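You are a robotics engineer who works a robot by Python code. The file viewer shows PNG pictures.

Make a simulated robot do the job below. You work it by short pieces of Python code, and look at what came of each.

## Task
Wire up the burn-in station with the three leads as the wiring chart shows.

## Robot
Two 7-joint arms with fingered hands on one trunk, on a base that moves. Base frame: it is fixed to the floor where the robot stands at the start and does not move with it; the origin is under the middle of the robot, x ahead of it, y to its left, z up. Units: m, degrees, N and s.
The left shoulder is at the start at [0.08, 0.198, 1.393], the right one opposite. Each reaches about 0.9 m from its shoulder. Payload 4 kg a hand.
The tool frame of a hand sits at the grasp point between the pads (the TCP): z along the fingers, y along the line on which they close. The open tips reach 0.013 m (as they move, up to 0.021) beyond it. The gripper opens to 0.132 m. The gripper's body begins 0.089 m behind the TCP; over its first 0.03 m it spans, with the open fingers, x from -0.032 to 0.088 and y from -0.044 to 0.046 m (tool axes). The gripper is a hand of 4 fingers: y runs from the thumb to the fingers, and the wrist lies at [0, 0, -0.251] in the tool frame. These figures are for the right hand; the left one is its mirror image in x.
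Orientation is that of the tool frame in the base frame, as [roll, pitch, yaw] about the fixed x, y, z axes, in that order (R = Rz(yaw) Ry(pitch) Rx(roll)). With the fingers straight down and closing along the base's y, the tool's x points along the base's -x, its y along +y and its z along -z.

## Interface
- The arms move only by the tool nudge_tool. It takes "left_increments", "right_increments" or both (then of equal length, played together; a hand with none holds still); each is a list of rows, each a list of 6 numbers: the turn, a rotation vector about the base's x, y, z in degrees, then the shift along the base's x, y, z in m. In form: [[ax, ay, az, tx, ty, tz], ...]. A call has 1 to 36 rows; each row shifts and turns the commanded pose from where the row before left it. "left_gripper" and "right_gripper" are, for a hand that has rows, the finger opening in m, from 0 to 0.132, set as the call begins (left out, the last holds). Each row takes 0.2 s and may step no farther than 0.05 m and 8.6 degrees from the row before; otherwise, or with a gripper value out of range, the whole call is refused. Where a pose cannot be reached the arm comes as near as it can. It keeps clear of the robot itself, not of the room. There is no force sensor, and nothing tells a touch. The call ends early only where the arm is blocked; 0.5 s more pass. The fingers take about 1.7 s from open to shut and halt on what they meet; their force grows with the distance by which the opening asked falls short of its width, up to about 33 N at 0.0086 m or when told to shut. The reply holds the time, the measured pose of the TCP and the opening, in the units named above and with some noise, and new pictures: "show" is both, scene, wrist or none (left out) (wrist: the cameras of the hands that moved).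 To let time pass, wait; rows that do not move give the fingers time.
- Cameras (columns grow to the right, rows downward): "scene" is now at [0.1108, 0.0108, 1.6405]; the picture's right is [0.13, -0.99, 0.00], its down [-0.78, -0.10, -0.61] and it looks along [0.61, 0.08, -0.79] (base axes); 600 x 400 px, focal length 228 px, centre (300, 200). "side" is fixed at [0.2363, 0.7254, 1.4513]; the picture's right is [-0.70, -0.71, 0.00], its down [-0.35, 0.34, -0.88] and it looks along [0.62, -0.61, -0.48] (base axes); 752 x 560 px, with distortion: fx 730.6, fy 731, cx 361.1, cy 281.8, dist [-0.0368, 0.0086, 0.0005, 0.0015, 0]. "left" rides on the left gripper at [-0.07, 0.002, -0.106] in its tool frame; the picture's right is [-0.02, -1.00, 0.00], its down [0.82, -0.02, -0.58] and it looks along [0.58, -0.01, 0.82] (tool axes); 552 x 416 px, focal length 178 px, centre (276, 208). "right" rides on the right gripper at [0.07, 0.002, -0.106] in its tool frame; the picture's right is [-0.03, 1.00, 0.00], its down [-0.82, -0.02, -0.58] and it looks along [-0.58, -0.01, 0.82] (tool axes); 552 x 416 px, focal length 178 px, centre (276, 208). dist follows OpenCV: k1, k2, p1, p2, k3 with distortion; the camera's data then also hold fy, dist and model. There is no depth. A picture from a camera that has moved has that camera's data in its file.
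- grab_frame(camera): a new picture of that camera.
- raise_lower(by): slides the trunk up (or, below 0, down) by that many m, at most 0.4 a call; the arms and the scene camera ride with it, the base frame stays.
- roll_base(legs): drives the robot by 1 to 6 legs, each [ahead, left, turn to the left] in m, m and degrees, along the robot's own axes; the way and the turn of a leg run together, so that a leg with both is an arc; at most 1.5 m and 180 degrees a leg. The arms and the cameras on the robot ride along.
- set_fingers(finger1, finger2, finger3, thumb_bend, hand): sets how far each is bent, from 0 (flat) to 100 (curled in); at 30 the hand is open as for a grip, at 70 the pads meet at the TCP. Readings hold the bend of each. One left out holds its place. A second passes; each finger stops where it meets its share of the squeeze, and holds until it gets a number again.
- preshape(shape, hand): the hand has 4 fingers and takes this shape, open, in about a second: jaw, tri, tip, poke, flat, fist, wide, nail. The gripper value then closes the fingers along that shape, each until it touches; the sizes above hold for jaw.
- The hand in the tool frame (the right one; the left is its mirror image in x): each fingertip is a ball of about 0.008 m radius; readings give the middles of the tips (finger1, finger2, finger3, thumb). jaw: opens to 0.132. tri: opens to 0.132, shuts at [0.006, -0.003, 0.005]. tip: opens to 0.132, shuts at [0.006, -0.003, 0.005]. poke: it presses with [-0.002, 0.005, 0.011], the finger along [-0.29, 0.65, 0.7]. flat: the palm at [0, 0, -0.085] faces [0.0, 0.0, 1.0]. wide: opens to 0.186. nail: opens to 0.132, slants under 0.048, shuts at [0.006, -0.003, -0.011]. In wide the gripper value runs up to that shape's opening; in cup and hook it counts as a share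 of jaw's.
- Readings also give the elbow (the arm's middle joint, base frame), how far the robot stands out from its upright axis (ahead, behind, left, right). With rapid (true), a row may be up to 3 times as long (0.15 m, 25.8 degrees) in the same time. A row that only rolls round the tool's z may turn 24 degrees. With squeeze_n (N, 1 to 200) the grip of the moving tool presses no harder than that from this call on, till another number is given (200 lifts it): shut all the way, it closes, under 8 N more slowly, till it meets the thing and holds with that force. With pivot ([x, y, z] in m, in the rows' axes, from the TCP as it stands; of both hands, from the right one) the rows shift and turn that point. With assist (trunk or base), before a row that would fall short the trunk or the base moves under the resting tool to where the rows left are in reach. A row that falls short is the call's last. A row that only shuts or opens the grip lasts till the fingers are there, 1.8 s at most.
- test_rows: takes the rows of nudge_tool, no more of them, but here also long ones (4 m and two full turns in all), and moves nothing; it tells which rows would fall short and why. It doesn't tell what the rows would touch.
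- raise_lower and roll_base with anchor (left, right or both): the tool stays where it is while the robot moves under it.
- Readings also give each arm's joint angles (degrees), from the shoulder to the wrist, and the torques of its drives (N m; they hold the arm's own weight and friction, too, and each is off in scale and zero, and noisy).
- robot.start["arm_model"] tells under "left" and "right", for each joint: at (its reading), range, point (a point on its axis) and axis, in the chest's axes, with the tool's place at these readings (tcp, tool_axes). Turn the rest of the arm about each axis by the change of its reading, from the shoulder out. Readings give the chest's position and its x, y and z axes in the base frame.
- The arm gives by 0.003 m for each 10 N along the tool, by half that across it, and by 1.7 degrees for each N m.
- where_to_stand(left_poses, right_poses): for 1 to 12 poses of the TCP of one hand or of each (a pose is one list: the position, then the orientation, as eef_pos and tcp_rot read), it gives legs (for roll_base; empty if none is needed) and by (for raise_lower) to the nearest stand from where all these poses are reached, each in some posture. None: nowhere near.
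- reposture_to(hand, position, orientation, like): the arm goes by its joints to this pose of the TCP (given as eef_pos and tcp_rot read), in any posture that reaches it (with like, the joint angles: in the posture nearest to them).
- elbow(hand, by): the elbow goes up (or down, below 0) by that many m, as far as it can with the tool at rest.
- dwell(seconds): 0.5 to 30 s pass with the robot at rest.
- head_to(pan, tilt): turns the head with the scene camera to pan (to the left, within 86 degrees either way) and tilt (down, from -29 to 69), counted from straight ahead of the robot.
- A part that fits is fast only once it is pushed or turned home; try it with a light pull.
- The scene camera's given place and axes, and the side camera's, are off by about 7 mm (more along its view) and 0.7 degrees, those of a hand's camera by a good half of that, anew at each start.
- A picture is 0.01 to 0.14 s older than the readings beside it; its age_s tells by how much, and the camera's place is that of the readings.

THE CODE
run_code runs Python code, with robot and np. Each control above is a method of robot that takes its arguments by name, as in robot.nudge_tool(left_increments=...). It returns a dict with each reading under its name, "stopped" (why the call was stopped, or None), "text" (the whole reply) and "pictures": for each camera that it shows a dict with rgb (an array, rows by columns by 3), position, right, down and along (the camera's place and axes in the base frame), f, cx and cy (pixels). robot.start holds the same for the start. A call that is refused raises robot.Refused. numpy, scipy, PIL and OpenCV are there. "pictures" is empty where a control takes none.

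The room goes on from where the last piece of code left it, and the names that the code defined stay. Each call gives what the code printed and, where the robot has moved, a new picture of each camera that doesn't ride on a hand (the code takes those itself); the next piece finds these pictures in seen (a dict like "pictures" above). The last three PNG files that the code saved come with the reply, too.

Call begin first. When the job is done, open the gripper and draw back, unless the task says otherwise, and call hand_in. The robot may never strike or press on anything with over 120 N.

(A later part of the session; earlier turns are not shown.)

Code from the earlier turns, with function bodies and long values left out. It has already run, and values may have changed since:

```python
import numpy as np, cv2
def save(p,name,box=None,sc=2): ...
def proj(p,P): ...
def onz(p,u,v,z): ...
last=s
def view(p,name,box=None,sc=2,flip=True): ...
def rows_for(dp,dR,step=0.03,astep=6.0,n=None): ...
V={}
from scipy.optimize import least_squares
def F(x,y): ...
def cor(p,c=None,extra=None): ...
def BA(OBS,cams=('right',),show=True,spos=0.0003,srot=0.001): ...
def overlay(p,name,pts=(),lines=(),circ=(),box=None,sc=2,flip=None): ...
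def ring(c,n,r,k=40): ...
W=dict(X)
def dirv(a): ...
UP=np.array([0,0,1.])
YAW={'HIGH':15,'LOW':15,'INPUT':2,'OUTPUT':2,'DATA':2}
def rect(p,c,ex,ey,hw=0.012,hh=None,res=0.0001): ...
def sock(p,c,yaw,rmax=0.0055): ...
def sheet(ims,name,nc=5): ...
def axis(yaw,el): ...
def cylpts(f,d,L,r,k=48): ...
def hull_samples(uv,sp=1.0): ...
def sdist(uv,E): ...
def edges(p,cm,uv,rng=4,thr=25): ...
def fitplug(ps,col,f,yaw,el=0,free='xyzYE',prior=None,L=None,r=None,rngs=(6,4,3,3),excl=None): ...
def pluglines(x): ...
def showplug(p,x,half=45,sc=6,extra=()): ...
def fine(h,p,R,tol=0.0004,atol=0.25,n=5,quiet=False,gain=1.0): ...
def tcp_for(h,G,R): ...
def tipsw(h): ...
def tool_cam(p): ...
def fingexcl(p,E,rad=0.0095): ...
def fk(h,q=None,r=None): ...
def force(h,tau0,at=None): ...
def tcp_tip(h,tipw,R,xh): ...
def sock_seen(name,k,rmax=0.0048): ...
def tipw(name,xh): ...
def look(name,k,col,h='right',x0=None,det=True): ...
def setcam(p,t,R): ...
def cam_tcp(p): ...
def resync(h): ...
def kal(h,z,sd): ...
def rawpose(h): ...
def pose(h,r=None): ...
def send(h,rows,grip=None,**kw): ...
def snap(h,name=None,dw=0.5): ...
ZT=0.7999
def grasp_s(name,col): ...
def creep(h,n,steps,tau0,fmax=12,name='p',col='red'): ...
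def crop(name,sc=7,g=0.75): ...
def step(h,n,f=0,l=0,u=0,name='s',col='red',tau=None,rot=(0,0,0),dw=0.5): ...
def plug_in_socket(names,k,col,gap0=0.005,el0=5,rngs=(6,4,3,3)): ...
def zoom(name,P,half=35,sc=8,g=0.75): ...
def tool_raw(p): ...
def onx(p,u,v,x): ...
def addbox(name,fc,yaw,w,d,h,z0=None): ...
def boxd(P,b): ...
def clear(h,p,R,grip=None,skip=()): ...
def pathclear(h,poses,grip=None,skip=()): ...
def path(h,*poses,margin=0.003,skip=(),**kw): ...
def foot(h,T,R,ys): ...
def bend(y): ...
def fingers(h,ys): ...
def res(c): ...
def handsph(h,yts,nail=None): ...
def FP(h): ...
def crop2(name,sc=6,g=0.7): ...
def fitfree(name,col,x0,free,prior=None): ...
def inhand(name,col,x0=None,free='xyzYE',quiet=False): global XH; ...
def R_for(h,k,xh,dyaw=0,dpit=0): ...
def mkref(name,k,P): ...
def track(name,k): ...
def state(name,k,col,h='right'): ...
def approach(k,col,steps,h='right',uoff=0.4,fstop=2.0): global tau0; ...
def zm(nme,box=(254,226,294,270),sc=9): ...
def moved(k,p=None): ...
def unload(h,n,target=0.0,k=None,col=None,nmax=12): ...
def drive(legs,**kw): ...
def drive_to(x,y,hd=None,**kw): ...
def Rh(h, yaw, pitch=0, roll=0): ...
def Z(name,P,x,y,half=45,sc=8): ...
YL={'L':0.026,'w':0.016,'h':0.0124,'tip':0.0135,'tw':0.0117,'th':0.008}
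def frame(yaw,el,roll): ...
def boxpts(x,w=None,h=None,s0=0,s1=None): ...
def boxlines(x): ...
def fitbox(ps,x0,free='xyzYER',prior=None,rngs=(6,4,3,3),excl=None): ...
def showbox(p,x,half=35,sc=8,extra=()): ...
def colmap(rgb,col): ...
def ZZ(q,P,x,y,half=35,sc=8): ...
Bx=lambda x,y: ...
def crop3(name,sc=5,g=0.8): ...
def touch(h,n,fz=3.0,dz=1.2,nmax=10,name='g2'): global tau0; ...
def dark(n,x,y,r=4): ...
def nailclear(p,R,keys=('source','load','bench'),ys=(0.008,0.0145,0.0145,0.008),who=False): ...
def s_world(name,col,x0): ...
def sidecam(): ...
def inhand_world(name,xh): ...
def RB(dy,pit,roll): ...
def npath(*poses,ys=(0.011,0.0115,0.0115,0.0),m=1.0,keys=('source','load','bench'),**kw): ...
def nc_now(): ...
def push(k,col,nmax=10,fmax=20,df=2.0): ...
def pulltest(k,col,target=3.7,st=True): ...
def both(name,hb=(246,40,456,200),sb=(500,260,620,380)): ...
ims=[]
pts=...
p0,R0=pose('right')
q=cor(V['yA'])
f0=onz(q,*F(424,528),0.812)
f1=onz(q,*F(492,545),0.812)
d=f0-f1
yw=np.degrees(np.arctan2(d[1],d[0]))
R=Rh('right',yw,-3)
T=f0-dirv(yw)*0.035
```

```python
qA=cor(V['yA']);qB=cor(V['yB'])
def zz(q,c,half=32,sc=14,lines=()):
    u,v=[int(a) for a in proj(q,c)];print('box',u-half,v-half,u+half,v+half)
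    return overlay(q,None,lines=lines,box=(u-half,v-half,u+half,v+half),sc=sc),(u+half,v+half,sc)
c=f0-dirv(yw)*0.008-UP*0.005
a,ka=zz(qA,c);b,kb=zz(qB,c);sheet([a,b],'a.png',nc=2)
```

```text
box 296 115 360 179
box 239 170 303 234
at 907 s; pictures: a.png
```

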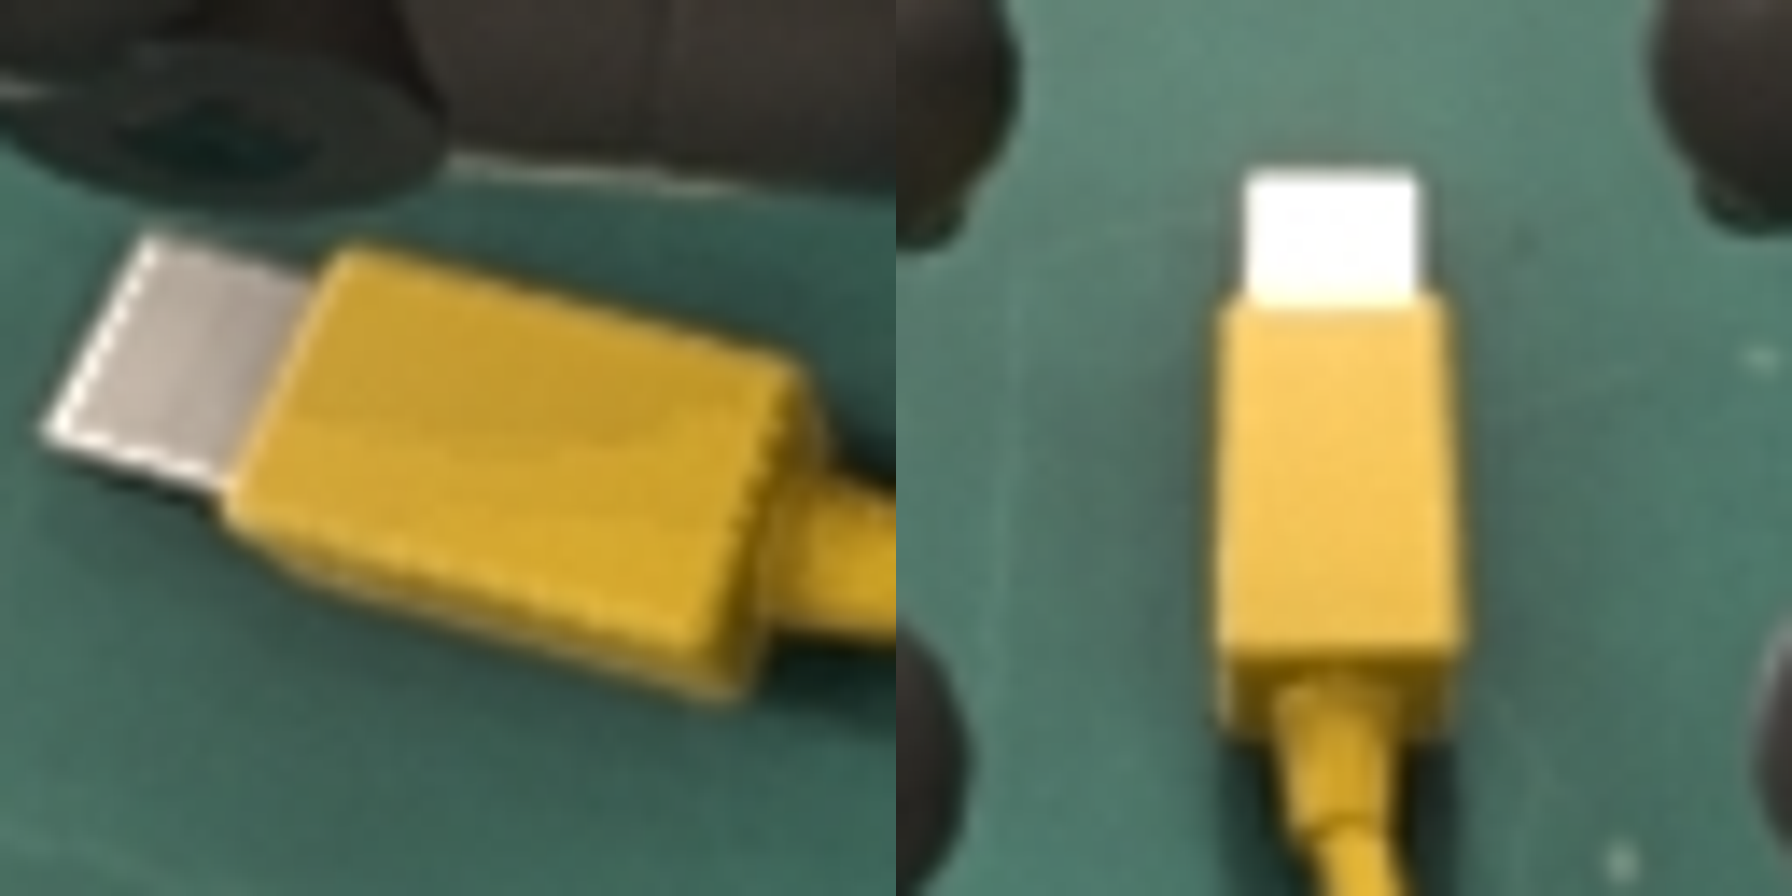

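```python
def UV(k,x,y,off=0): return (k[0]-(x-off)/k[2],k[1]-y/k[2])
obsA={'FLt':(222,512),'FRt':(345,238),'BLt':(705,662),'BRt':(800,362),'FLb':(300,578),'BLb':(745,708),'BRb':(832,455),'TL':(38,435),'TR':(150,228)}
obsB={'FLt':(1222,300),'FRt':(1447,297),'BLt':(1216,652),'BRt':(1468,650),'BLb':(1222,737),'BRb':(1455,735),'TL':(1244,171),'TR':(1418,169)}
def corner(x,nm,D):
    a,l,u=frame(*x[3:6])
    if nm[0]=='T': return x[:3]+a*D['tip']+l*D['tw']/2*(1 if nm[1]=='L' else -1)+u*D['tz']
    return x[:3]-a*(D['L'] if nm[0]=='B' else 0)+l*D['w']/2*(1 if nm[1]=='L' else -1)+u*D['h']/2*(1 if nm[2]=='t' else -1)
def r_(z):
    D=dict(L=z[4],w=z[5],h=z[6],tip=z[7],tw=z[8],tz=z[9]);x=np.array([z[0],z[1],z[2],z[3],0,0])
    r=[(proj(qA,corner(x,k,D)+z[10:13])-UV(ka,*v))/0.4 for k,v in obsA.items()]+[(proj(qB,corner(x,k,D))-UV(kb,*v,896))/0.4 for k,v in obsB.items()]
    return np.concatenate(r+[z[10:13]/0.0007,[(z[2]-z[6]/2-ZT)/0.0005]])
so=least_squares(r_,[*f0[:2],0.806,yw,0.0255,0.015,0.0124,0.013,0.0117,0.003,0,0,0],x_scale=[1e-3]*3+[1]+[1e-3]*9)
z=so.x;sd=np.sqrt(np.diag(np.linalg.inv(so.jac.T@so.jac)));print(z[:4],z[4:]*1000,sd[4:]*1000,np.abs(so.fun).max())
CY=np.array([onz(qB,376-a/5,270-b/5,0.804) for a,b in [(525,478),(545,530),(585,578),(640,588),(720,565),(800,520),(908,310),(910,230)]])
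xY=np.array([z[0],z[1],z[2],z[3],0,0]);a,l,u=frame(*xY[3:]);print(np.c_[(CY-xY[:3])@a,(CY-xY[:3])@l]*1000)
```

```text
[  0.7541  -0.2338   0.8065 103.5477] [25.8111 14.6121 13.0608 11.6742 11.7337  4.9427  0.3487 -0.0453 -0.0241] [0.2556 0.1885 0.4595 0.6437 0.3316 1.0306 0.218  0.2896 0.5891] 2.4223996133942904
[[-33.9594  -0.2985]
 [-43.1517  -3.5224]
 [-51.1149  -9.8098]
 [-52.6988 -18.5927]
 [-48.9511 -31.9674]
 [-41.3363 -46.3954]
 [  0.6195 -74.806 ]
 [ 20.1372 -80.003 ]]
at 907 s; pictures: none, as the robot has not moved
```

```python
YD=dict(L=0.0258,w=0.0146,h=0.0127,tip=0.0120,tw=0.0117,tz=0.0042)
YL.update(L=0.0258,w=0.0146,h=0.0127,tip=0.013,tw=0.0117,th=0.008)
xY[2]=ZT+0.00635
f=dirv(xY[3]);G=xY[:3]-f*0.0178;G[2]=0.8073;R=Rh('right',xY[3],-3.5);T=G-R@FP('right')
path('right',(T+UP*0.016,R),step=0.006,grip=0.024)
snap('right','yC',1.0);qC=cor(V['yC'])
x2,E,m=fitbox([qC],xY,'xyY',rngs=(4,3,3),excl=None);print(x2,m)
x3,E,m=fitbox([qB],xY,'xyY',rngs=(4,3,3),excl=None);print(x3,m)
sheet([showbox(qC,xY,40,10),showbox(qC,x2,40,10)],'a.png',nc=2)
```

```text
right at [ 0.7629 -0.2689  0.8129] q [30.3, 5.7, 26.3, 56.4, 144.6, 104.2, -68.9] clear (0.0154, 'bench', np.float64(1.0))
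[  0.7536  -0.2338   0.8063 104.7064   0.       0.    ] 0.8928804198182121
[  0.7541  -0.2344   0.8063 103.8826   0.       0.    ] 0.9684064179741512
at 909 s; pictures: scene, side, a.png
```

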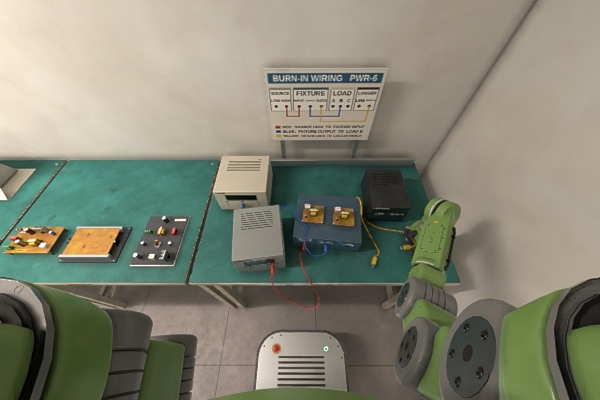

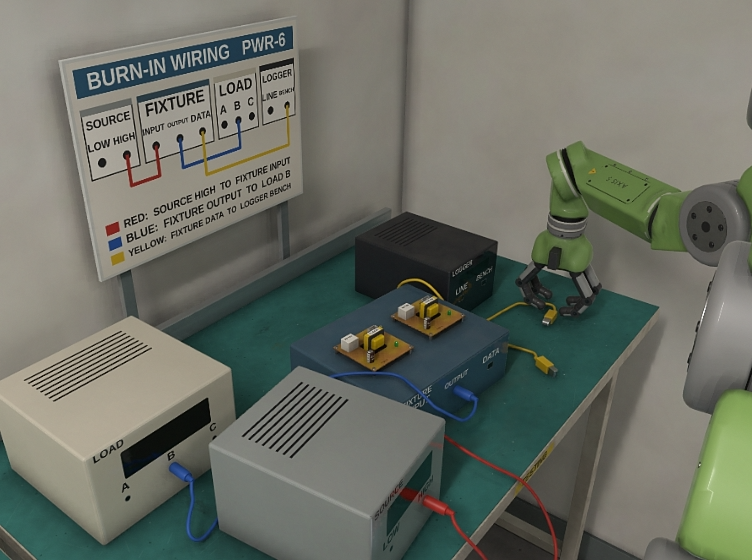

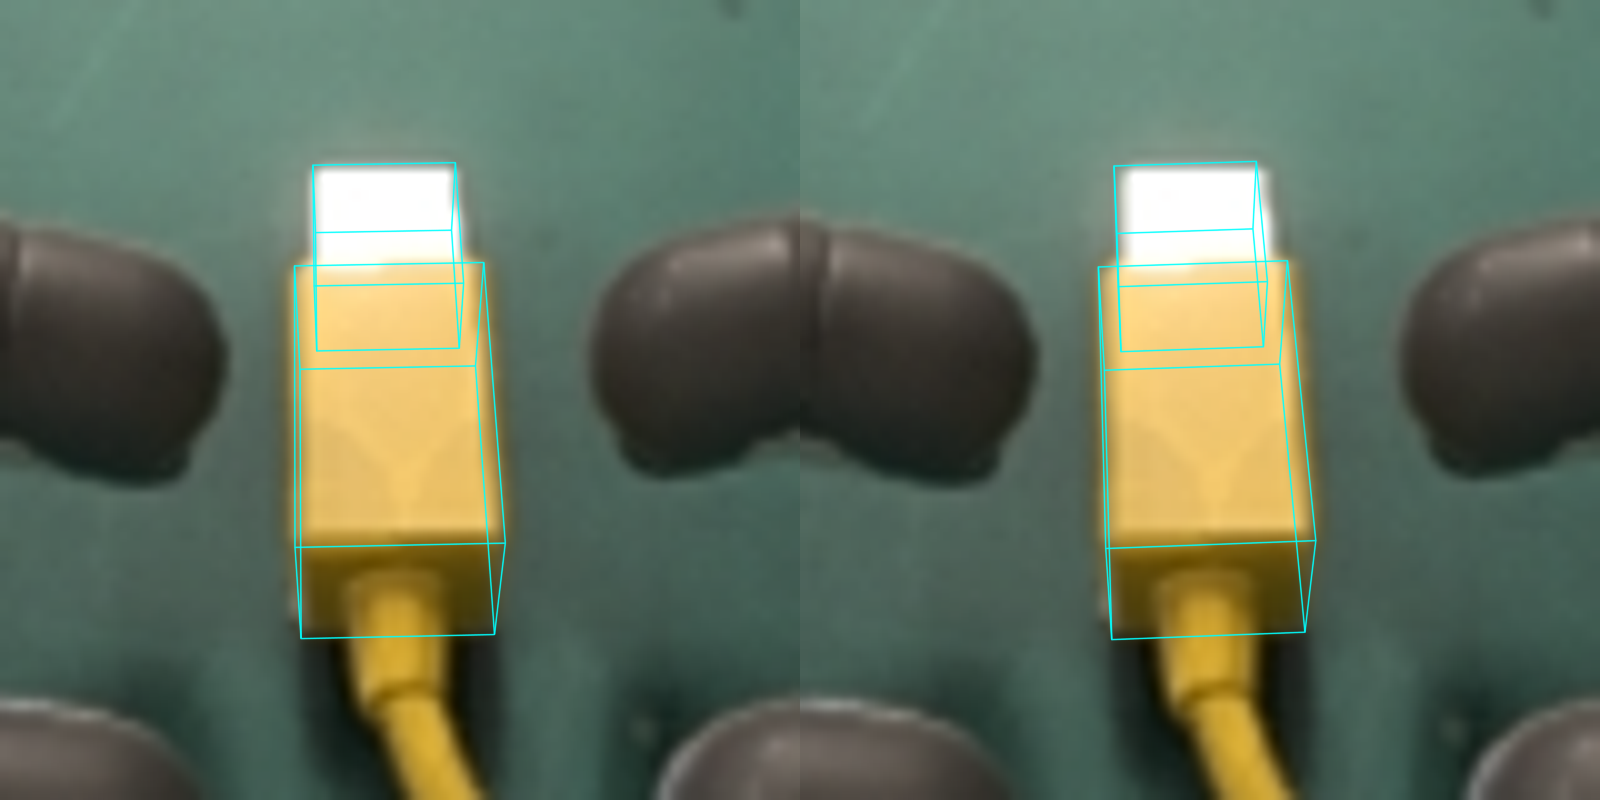

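```python
path('right',(T+UP*0.005,R),step=0.003,skip=('bench',))
touch('right',f,fz=3.0,dz=1.0,nmax=9)
qC=cor(V['g2']);print(tipsw('right'))
sheet([showbox(qC,xY,50,8)],'a.png',nc=1);view(V['g2'],'b.png',box=(176,120,376,290),sc=4)
```

```text
right at [ 0.762  -0.2696  0.8023] q [30.6, 6.2, 25.0, 55.6, 145.6, 102.1, -68.1] clear (0.0473, 'logger', np.float64(0.07))
g2 tcp [ 0.7618 -0.2697  0.8014] F [0.1 0.3 0.2] [-18.5  19.9 -11.5 -18.1 -19.7 -10.7]
g2 tcp [ 0.7613 -0.2693  0.7999] F [-0.1  0.1  0. ] [-18.5  19.9 -11.5 -18.1 -19.7 -10.7]
g2 tcp [ 0.7615 -0.2689  0.7993] F [-0.1  0.5  0.2] [-18.5  19.9 -11.5 -18.1 -19.7 -10.7]
g2 tcp [ 0.7618 -0.2689  0.7986] F [ 0.4 -0.7  1.1] [-18.5  19.9 -11.5 -18.1 -19.7 -10.7]
g2 tcp [ 0.762  -0.2689  0.7976] F [ 0.7 -0.2  1.8] [-18.5  19.9 -11.5 -18.1 -19.7 -10.7]
g2 tcp [ 0.7622 -0.2689  0.7971] F [1.3 0.5 4. ] [-18.5  19.9 -11.5 -18.4 -20.2 -10.8]
[[ 0.7473 -0.2908  0.8091]
 [ 0.7383 -0.255   0.8073]
 [ 0.7772 -0.2456  0.8067]
 [ 0.7858 -0.2802  0.8085]]
at 917 s; pictures: scene, side, a.png, b.png
```

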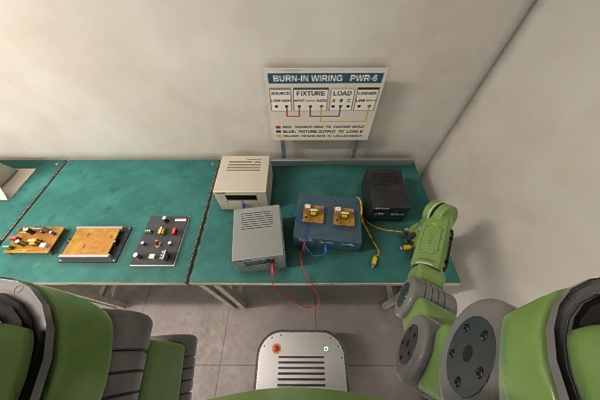

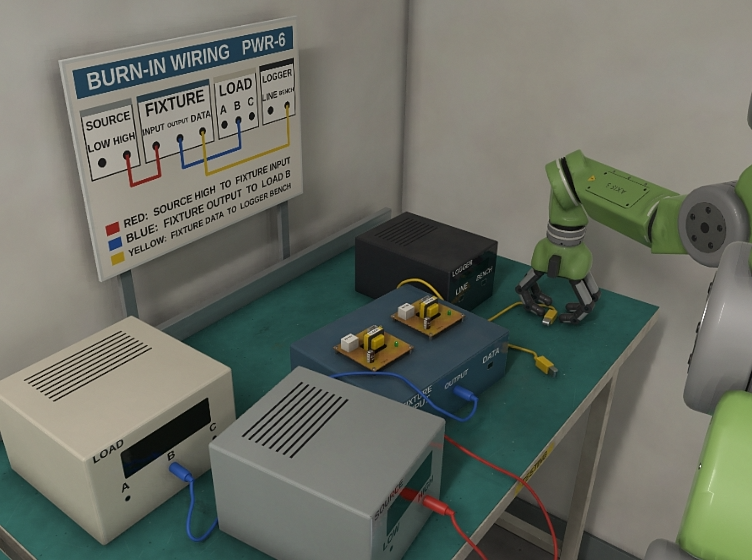

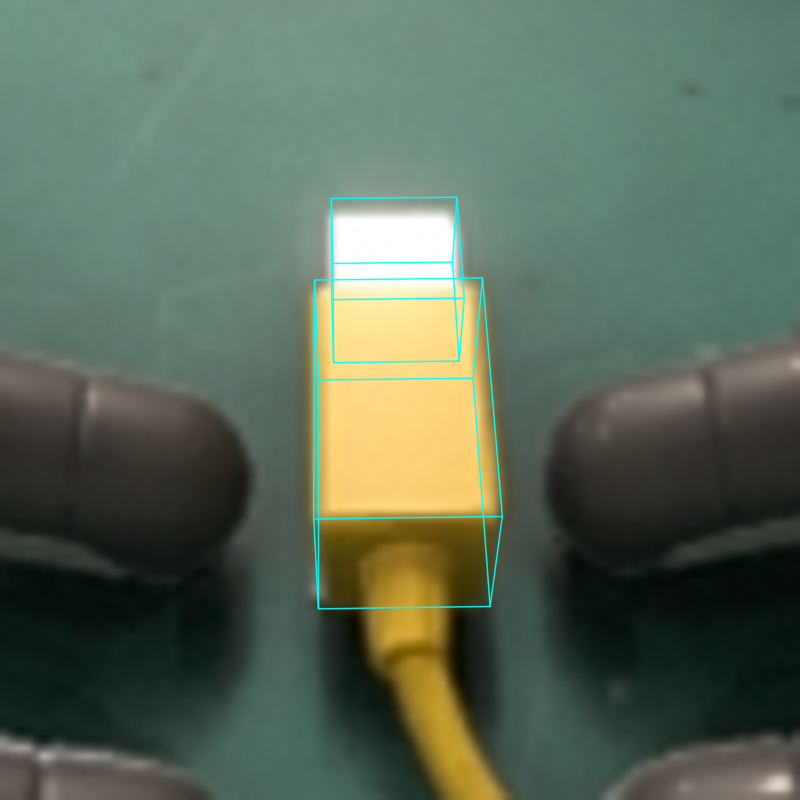

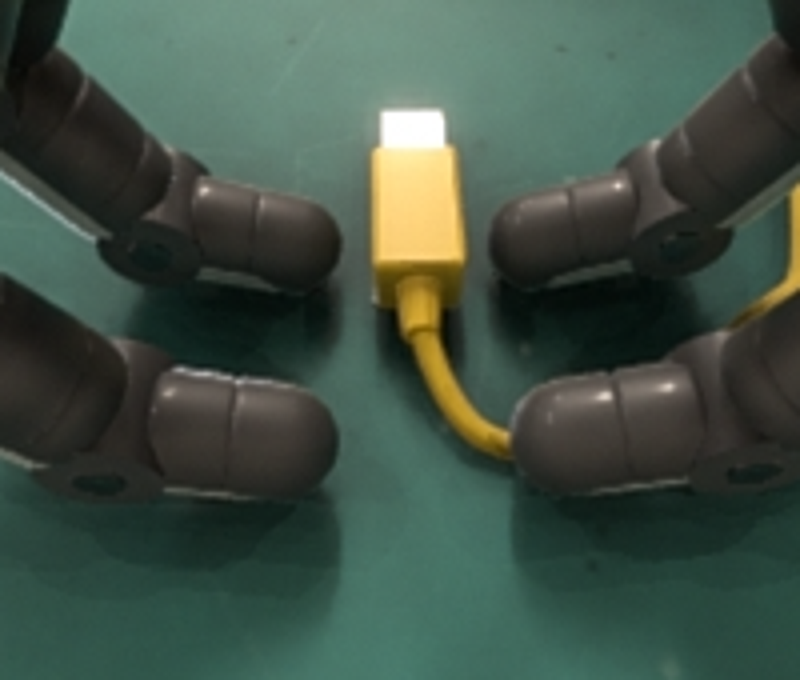

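```python
V['yG']=V['g2']
send('right',[[0]*6]*7,grip=0.0,squeeze_n=12);snap('right','c1');print(last['right_fingertips'],last['right_grip_width'])
send('right',[[0]*6]*5,grip=0.0,squeeze_n=25);snap('right','c2');print(last['right_fingertips'],last['right_grip_width'])
send('right',rows_for(UP*0.020,[0,0,0],step=0.005));snap('right','c3');print(last['right_fingertips'])
sheet([crop3(k) for k in('yG','c1','c2','c3')],'a.png',nc=4)
def world2hand(name,x):
    t,R=V[name]['tcp'];M=Rh(V[name]['h'],0)@R.T;a,l,u=frame(*x[3:6]);a,l=M@a,M@l
    yaw=np.degrees(np.arctan2(a[1],a[0]));el=np.degrees(np.arcsin(a[2]));a0,l0,u0=frame(yaw,el,0)
    return np.array([*(M@(x[:3]-t)),yaw,el,np.degrees(np.arctan2(l@u0,l@l0))])
XB0=world2hand('yG',xY);print(XB0)
qt=tool_cam(cor(V['c3']));a,kc=zz(qt,XB0[:3]-np.array([0.006,0,0]),half=34,sc=13);b,_=zz(qt,XB0[:3]-np.array([0.006,0,0]),half=34,sc=13,lines=boxlines(XB0));sheet([a,b],'b.png',nc=2)
```

```text
[[0.0176, 0.0004, -0.0114], [-0.0183, 0.0138, -0.012], [-0.0183, -0.0121, -0.0123], [0.0173, -0.0084, -0.0123]] 0.0033
[[0.0176, 0.0004, -0.0114], [-0.0183, 0.0126, -0.0114], [-0.0177, -0.0124, -0.0114], [0.0179, -0.0077, -0.0128]] 0.0012
[[0.0176, 0.0004, -0.0114], [-0.0183, 0.0126, -0.0114], [-0.0177, -0.0124, -0.0114], [0.0179, -0.0077, -0.0128]]
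[ 0.0353 -0.0005  0.0116 -0.2589  3.9152  0.1537]
box 238 207 306 275
box 238 207 306 275
at 924 s; pictures: scene, side, a.png, b.png
```

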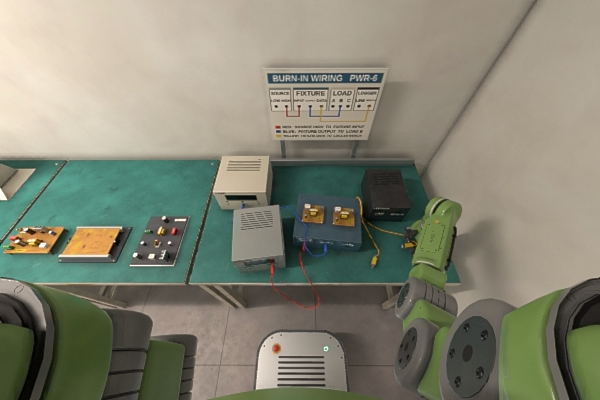

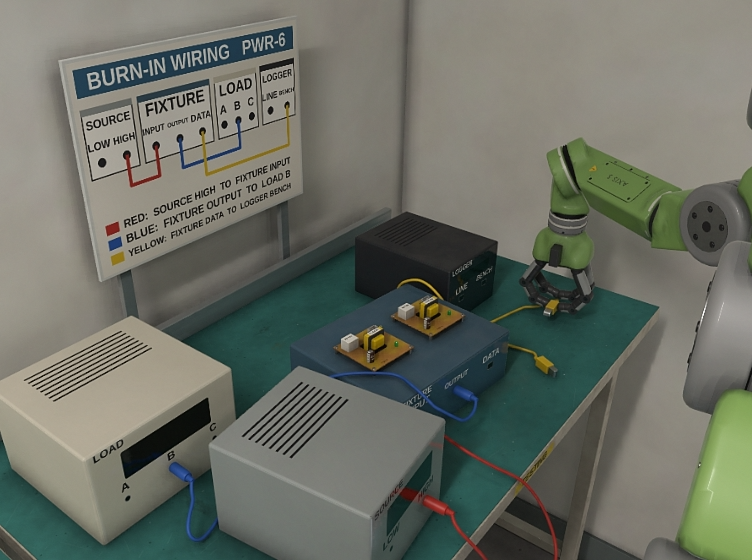

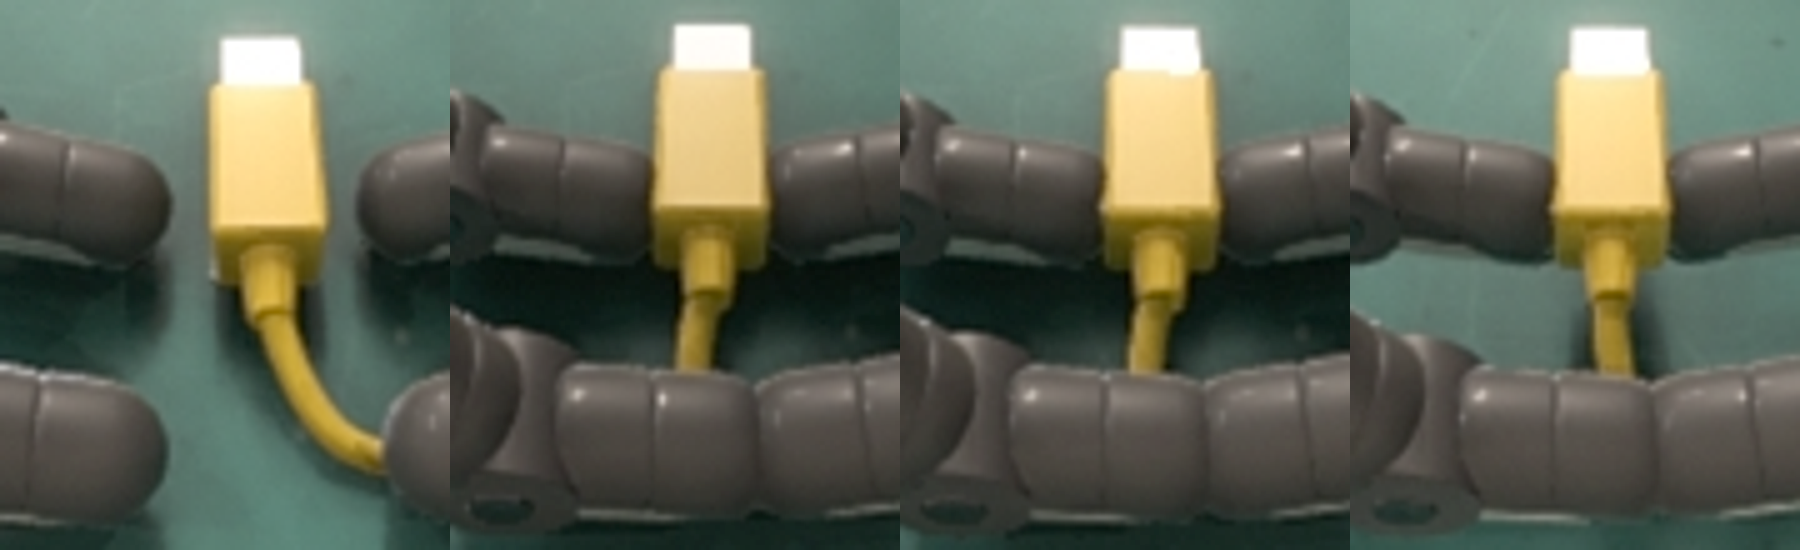

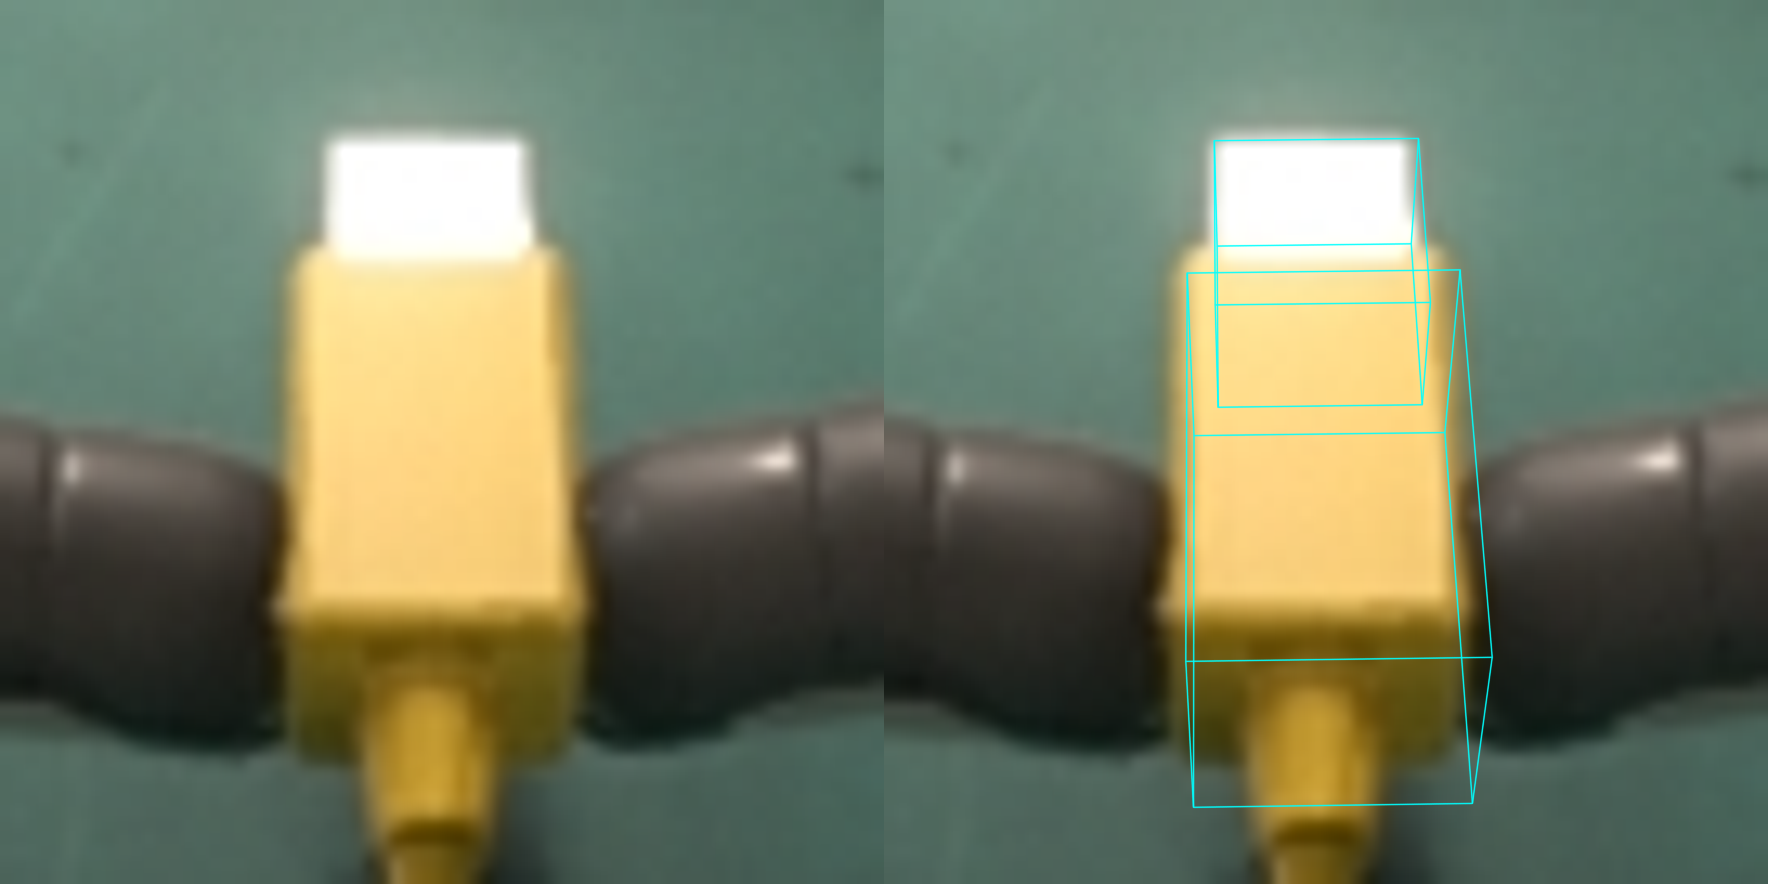

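```python
XB=XB0+np.array([0.0023,0.0005,0.0001,-1.1,0,0])
def ytip(xb): return xb[:3]+axis(xb[3],xb[4])*YL['tip']
def Ry_(k,xb,dy=0,dp=0,dr=0):
    a,l,u=frame(*xb[3:6]);A=np.stack([a,l,u],1);a2,l2,u2=frame(YAW[k]+dy,dp,dr)
    return np.stack([a2,l2,u2],1)@A.T@Rh('right',0)
def ytcp(P,R,xb): return np.array(P)-R@Rh('right',0).T@ytip(xb)
def hand2world(name,xb):
    t,R=V[name]['tcp'];M=R@Rh(V[name]['h'],0).T;a,l,u=frame(*xb[3:6]);a,l=M@a,M@l
    yaw=np.degrees(np.arctan2(a[1],a[0]));el=np.degrees(np.arcsin(a[2]));a0,l0,u0=frame(yaw,el,0)
    return np.array([*(t+M@xb[:3]),yaw,el,np.degrees(np.arctan2(l@u0,l@l0))])
nB=dirv(5.0);R=Ry_('BENCH',XB)
p0,R0=pose('right')
path('right',(p0+[0,0.01,0.045],Rh('right',95,-3.5)),((0.765,-0.235,0.87),Rh('right',52,-3.5)),step=0.01,astep=4)
snap('right','y1');sd1=sidecam()
path('right',(ytcp(W['BENCH']-nB*0.04+UP*0.02,R,XB),R),step=0.01,astep=4)
snap('right','y2');view(V['y2'],'a.png')
xw=hand2world('y1',XB);u,v=proj(sd1,xw[:3]);bx=(u-25,v-30,u+45,v+20)
sheet([overlay(sd1,None,lines=boxlines(xw)+[ring(V['y1']['tcp'][0]+V['y1']['tcp'][1]@a,sd1['along'],0.008) for a in V['y1']['tips']],box=bx,sc=11),overlay(sd1,None,box=bx,sc=11)],'b.png',nc=2)
```

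```text
right at [ 0.7663 -0.2339  0.8683] q [25.9, 3.9, 30.2, 63.9, 134.3, 122.8, -23.3] clear (0.0231, 'bench', np.float64(0.07))
right at [ 0.7789 -0.2124  0.8573] q [23.8, 10.6, 22.7, 62.7, 135.4, 124.2, 24.1] clear (0.0406, 'logger', np.float64(0.07))
at 932 s; pictures: scene, side, a.png, b.png
```

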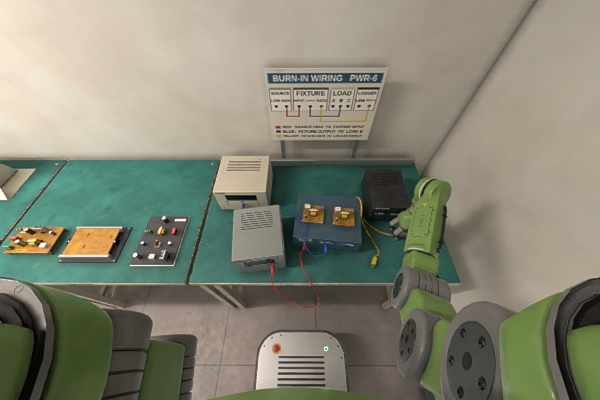

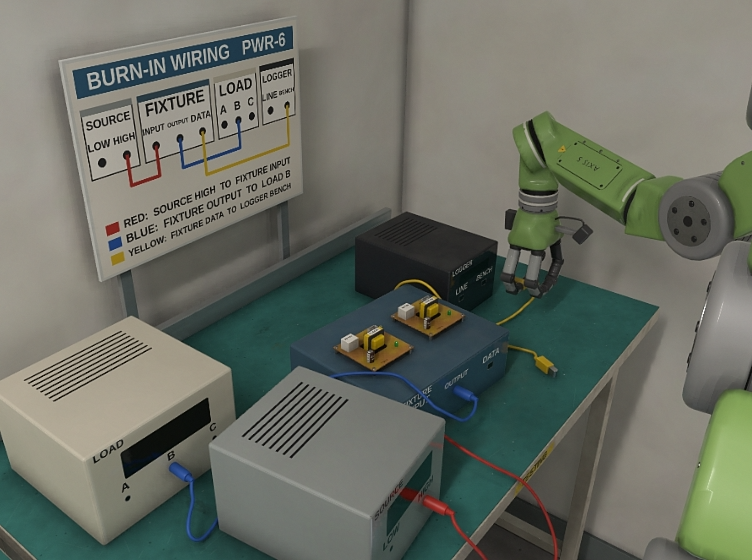

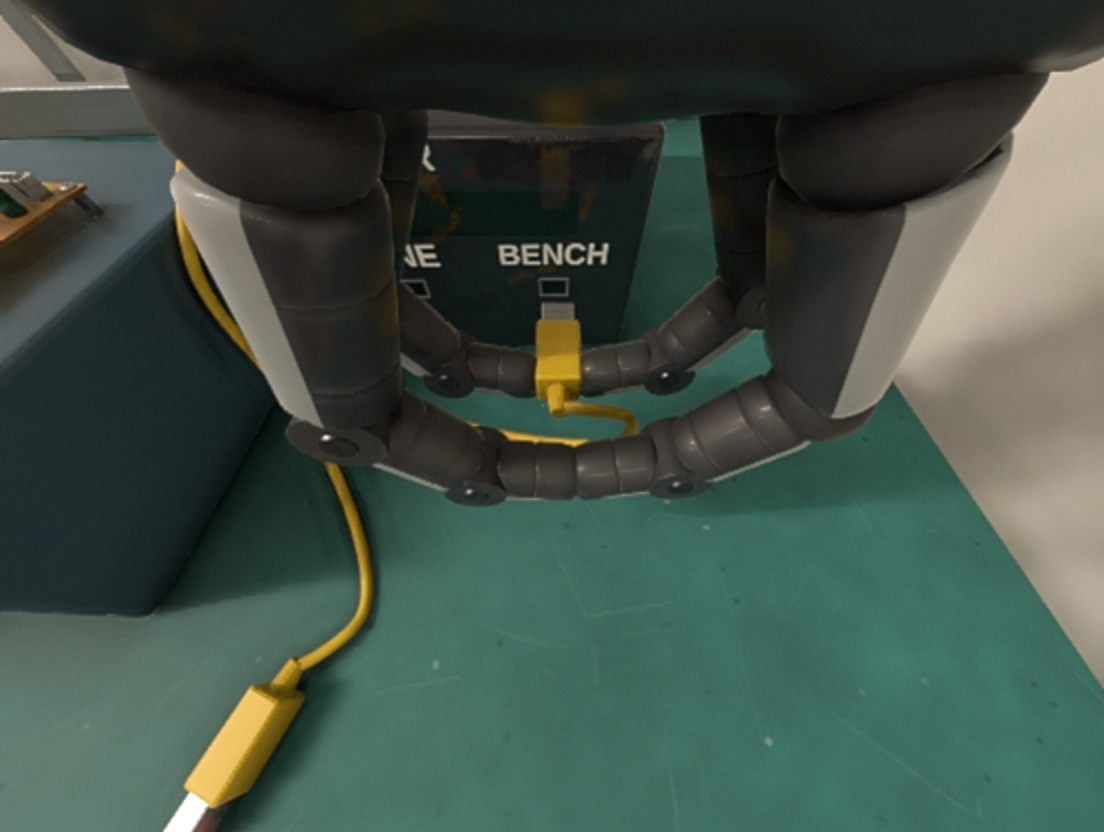

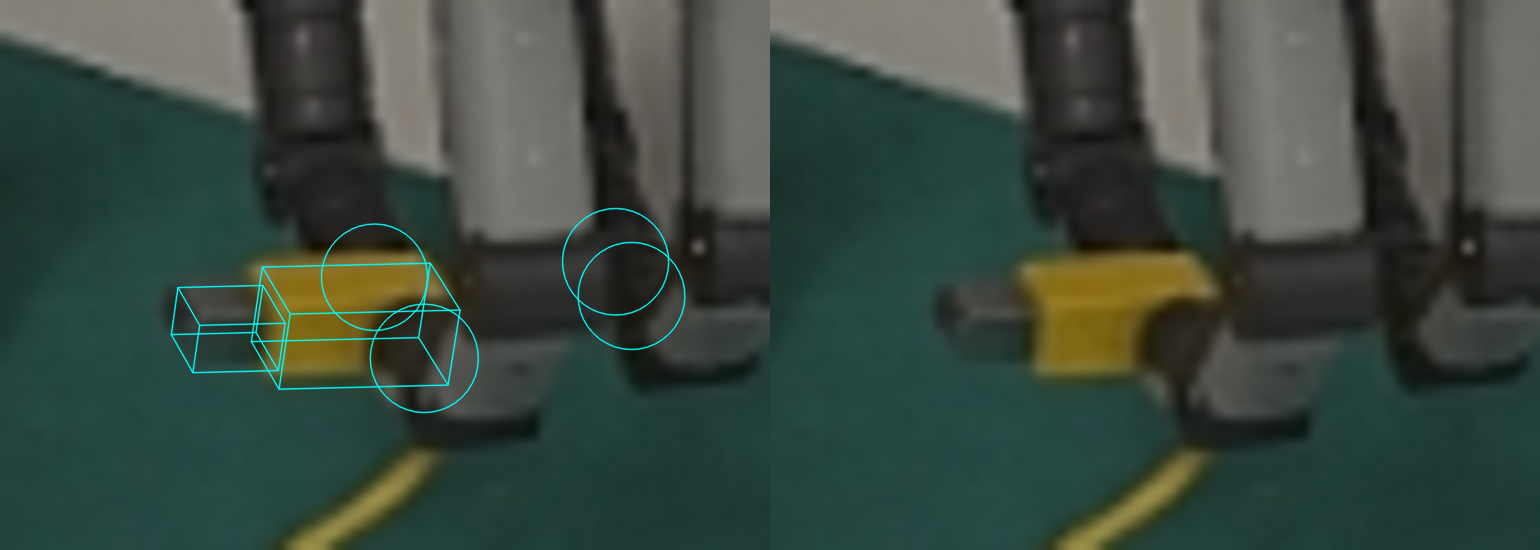

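```python
path('right',(ytcp(W['BENCH']-nB*0.014,R,XB),R),step=0.005,astep=2)
snap('right','N3',1.0);q=cor(V['N3'])
def sockrect(k,S=None,w=0.0125,h=0.008):
    S=W[k] if S is None else S;l=dirv(YAW[k]+90)
    return [S+l*i*w/2+UP*j*h/2 for i,j in((1,1),(1,-1),(-1,-1),(-1,1),(1,1))]
def yview(name,k,xb=None,lines=True,sc=11,box=(244,215,304,285),g=0.75):
    xb=XB if xb is None else xb
    q=cor(V[name]);L=(boxlines(hand2world(name,xb))[:7]+[sockrect(k)]) if lines else ()
    im=overlay(q,None,lines=L,box=box,sc=sc);return (255*(im/255.)**g).astype(np.uint8)
im=rect(q,W['BENCH'],dirv(5-90),-UP,0.015,0.015,0.00005);im=(255*(im/255.)**0.6).astype(np.uint8);im[300,:]=(255,0,0);im[:,300]=(255,0,0)
save(im,'a.png',sc=1);sheet([yview('N3','BENCH',box=(244,220,304,295)),yview('N3','BENCH',lines=False,box=(244,220,304,295))],'b.png',nc=2)
```

```text
right at [ 0.8035 -0.2102  0.835 ] q [22.6, 18.4, 15.9, 55.7, 140.7, 114.5, 30.8] clear (0.0223, 'logger', np.float64(1.0))
at 935 s; pictures: scene, side, a.png, b.png
```

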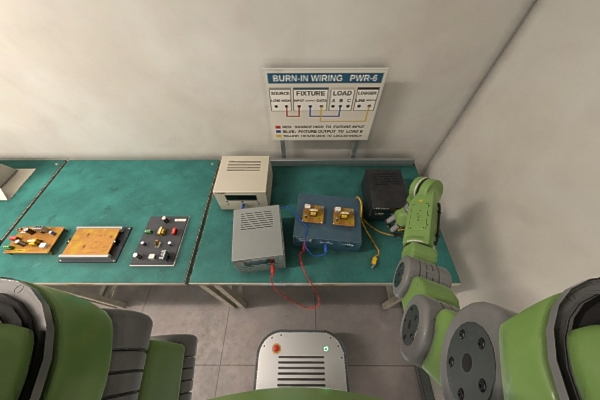

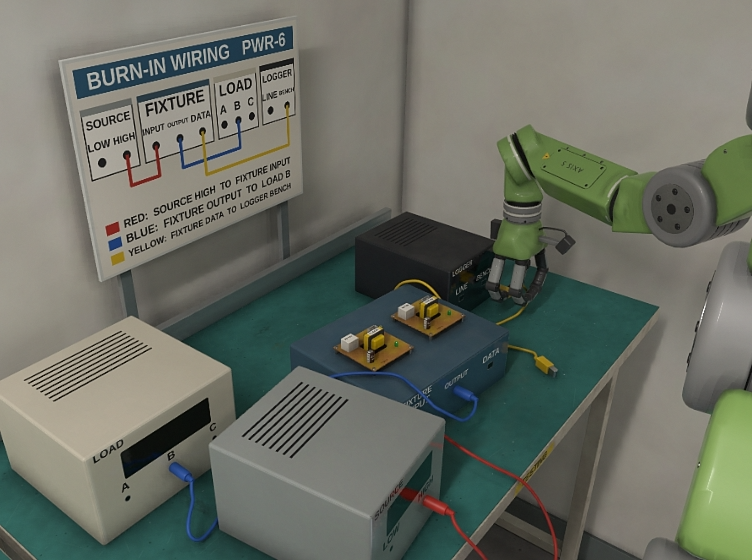

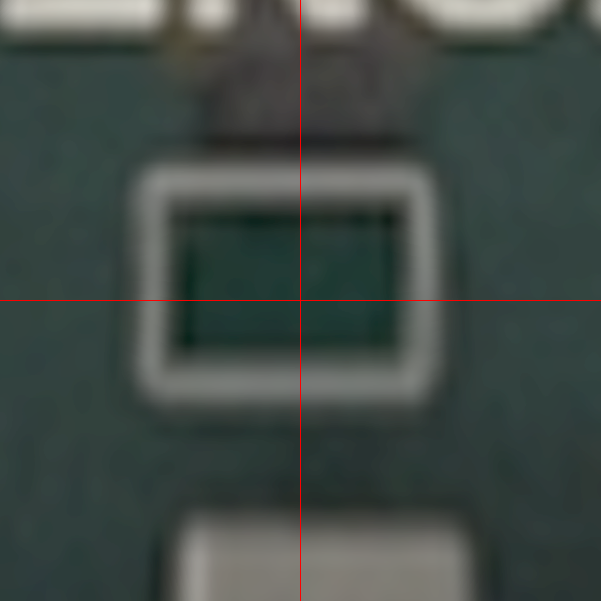

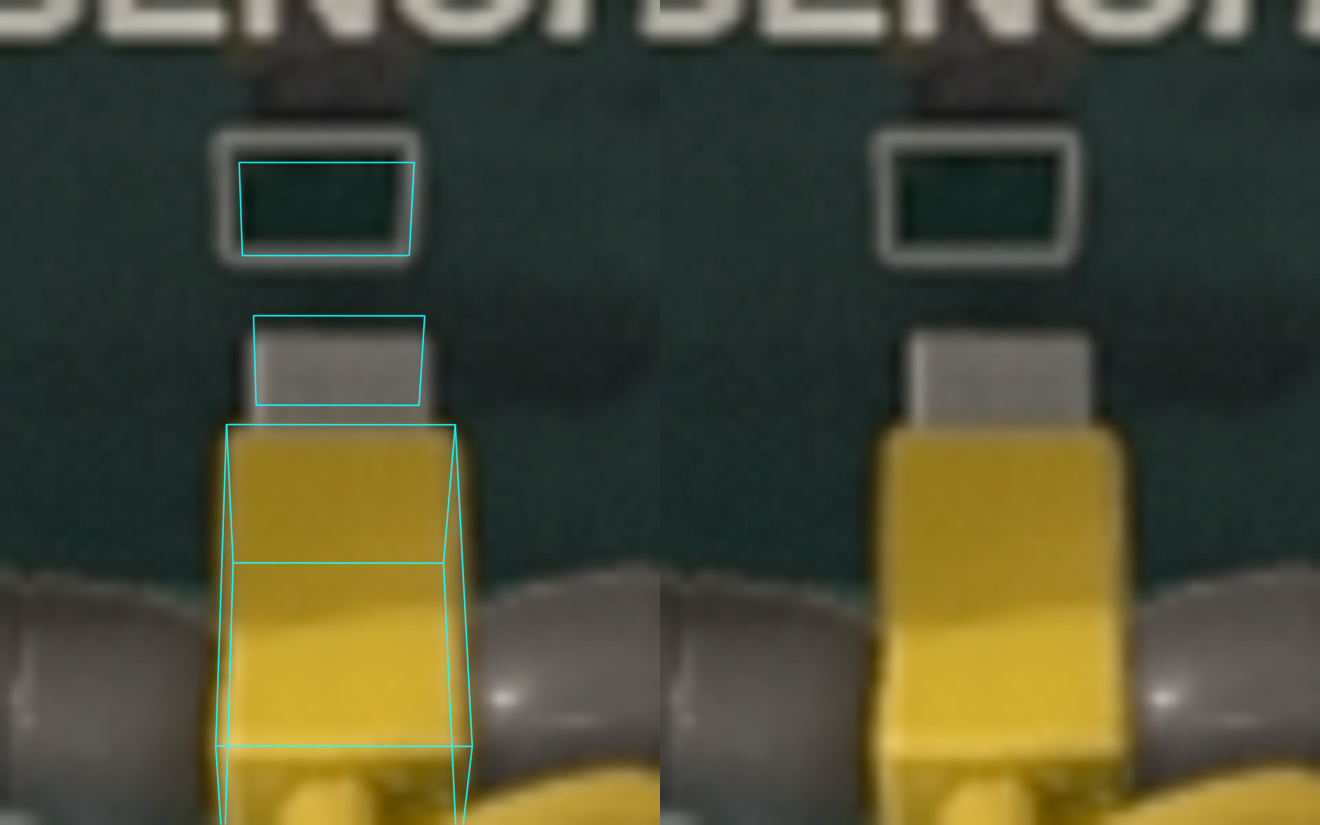

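```python
lN=dirv(95);P=W['BENCH']+lN*0.00058+UP*0.00083;mkref('N3','BENCH',P)
o=q['position'];d=P-o;Sd=o+d*(0.8448-o[2])/d[2];print(Sd);W['BENCH']=np.array([0.8690,Sd[1],0.8448]);mkref('N3','BENCH',o+d*((W['BENCH']-o)@nB)/(d@nB))
YREF={}
def ymap(name): 
    a=V[name]['rgb'].astype(np.float32);return np.clip(260*(a[...,0]-a[...,2])/(a.sum(2)+25),0,70)
def yshift(name,ref):
    A=ymap(ref);Bm=ymap(name);out=[]
    for (x0,y0,x1,y1) in [(256,243,290,263),(256,213,290,232)]:
        M=np.eye(2,3,dtype=np.float32)
        try: cc,M=cv2.findTransformECC(A[y0:y1,x0:x1],Bm[y0:y1,x0:x1],M,cv2.MOTION_TRANSLATION,(3,50,1e-5),None,3);out.append((-M[:,2]).round(1))
        except Exception: out.append(None)
    return out
def ystate(name,k):
    xw=hand2world(name,XB);tp=ytip(xw);S,mx=track(name,k);n=dirv(YAW[k]);l=dirv(YAW[k]+90);e=S-tp;e=np.array([e@n,e@l,e[2]])*1000
    print('   tip->sock',e.round(1),'match',round(mx,2),'yaw/el/roll',round(xw[3]-YAW[k],1),xw[4:].round(1),'slip px(right,down)',yshift(name,YREF['n']))
    return e
YREF['n']='N3';e=ystate('N3','BENCH');tau0=np.array(last['right_joint torques']);nm=[]
for i,f_ in enumerate([5,4,2]):
    step('right',nB,f_,np.clip(e[1]*0.8,-2,2),np.clip(e[2]*0.7,-1.5,1.5),f'a{i}',col=None);e=ystate(f'a{i}','BENCH');nm.append(f'a{i}')
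sheet([yview(k,'BENCH',lines=False,sc=10,box=(250,235,298,285)) for k in nm],'a.png',nc=3)
```

```text
[ 0.8695 -0.2023  0.8448]
   tip->sock [15.2  1.4  1.7] match 1.0 yaw/el/roll -0.2 [ 0.1 -0. ] slip px(right,down) [array([0., 0.], dtype=float32), array([ 0., -0.], dtype=float32)]
a0 tcp [ 0.8082 -0.209   0.8349] F [ 0.2 -0.1 -0.7] [-18.3  12.6 -11.4 -17.7 -12.4 -11.4]
   tip->sock [9.9 0.6 0.7] match 0.99 yaw/el/roll -0.2 [ 0.2 -0. ] slip px(right,down) [array([ 0.1, -0.3], dtype=float32), array([ 0., -0.], dtype=float32)]
a1 tcp [ 0.8114 -0.208   0.8357] F [-0.4 -0.1 -0.2] [-18.3  12.6 -11.4 -17.7 -12.4 -11.4]
   tip->sock [ 5.9 -0.5 -0.1] match 0.98 yaw/el/roll -0.2 [ 0.1 -0.1] slip px(right,down) [array([ 0.1, -0.2], dtype=float32), array([-0.1, -0.2], dtype=float32)]
a2 tcp [ 0.8139 -0.2086  0.8357] F [-0.3  0.  -0.3] [-18.3  12.6 -11.4 -17.7 -12.4 -11.4]
   tip->sock [ 3.8  0.7 -0.1] match 0.99 yaw/el/roll -0.1 [ 0.1 -0. ] slip px(right,down) [array([ 0.1, -0.4], dtype=float32), array([-0.1, -0.1], dtype=float32)]
at 938 s; pictures: scene, side, a.png
```

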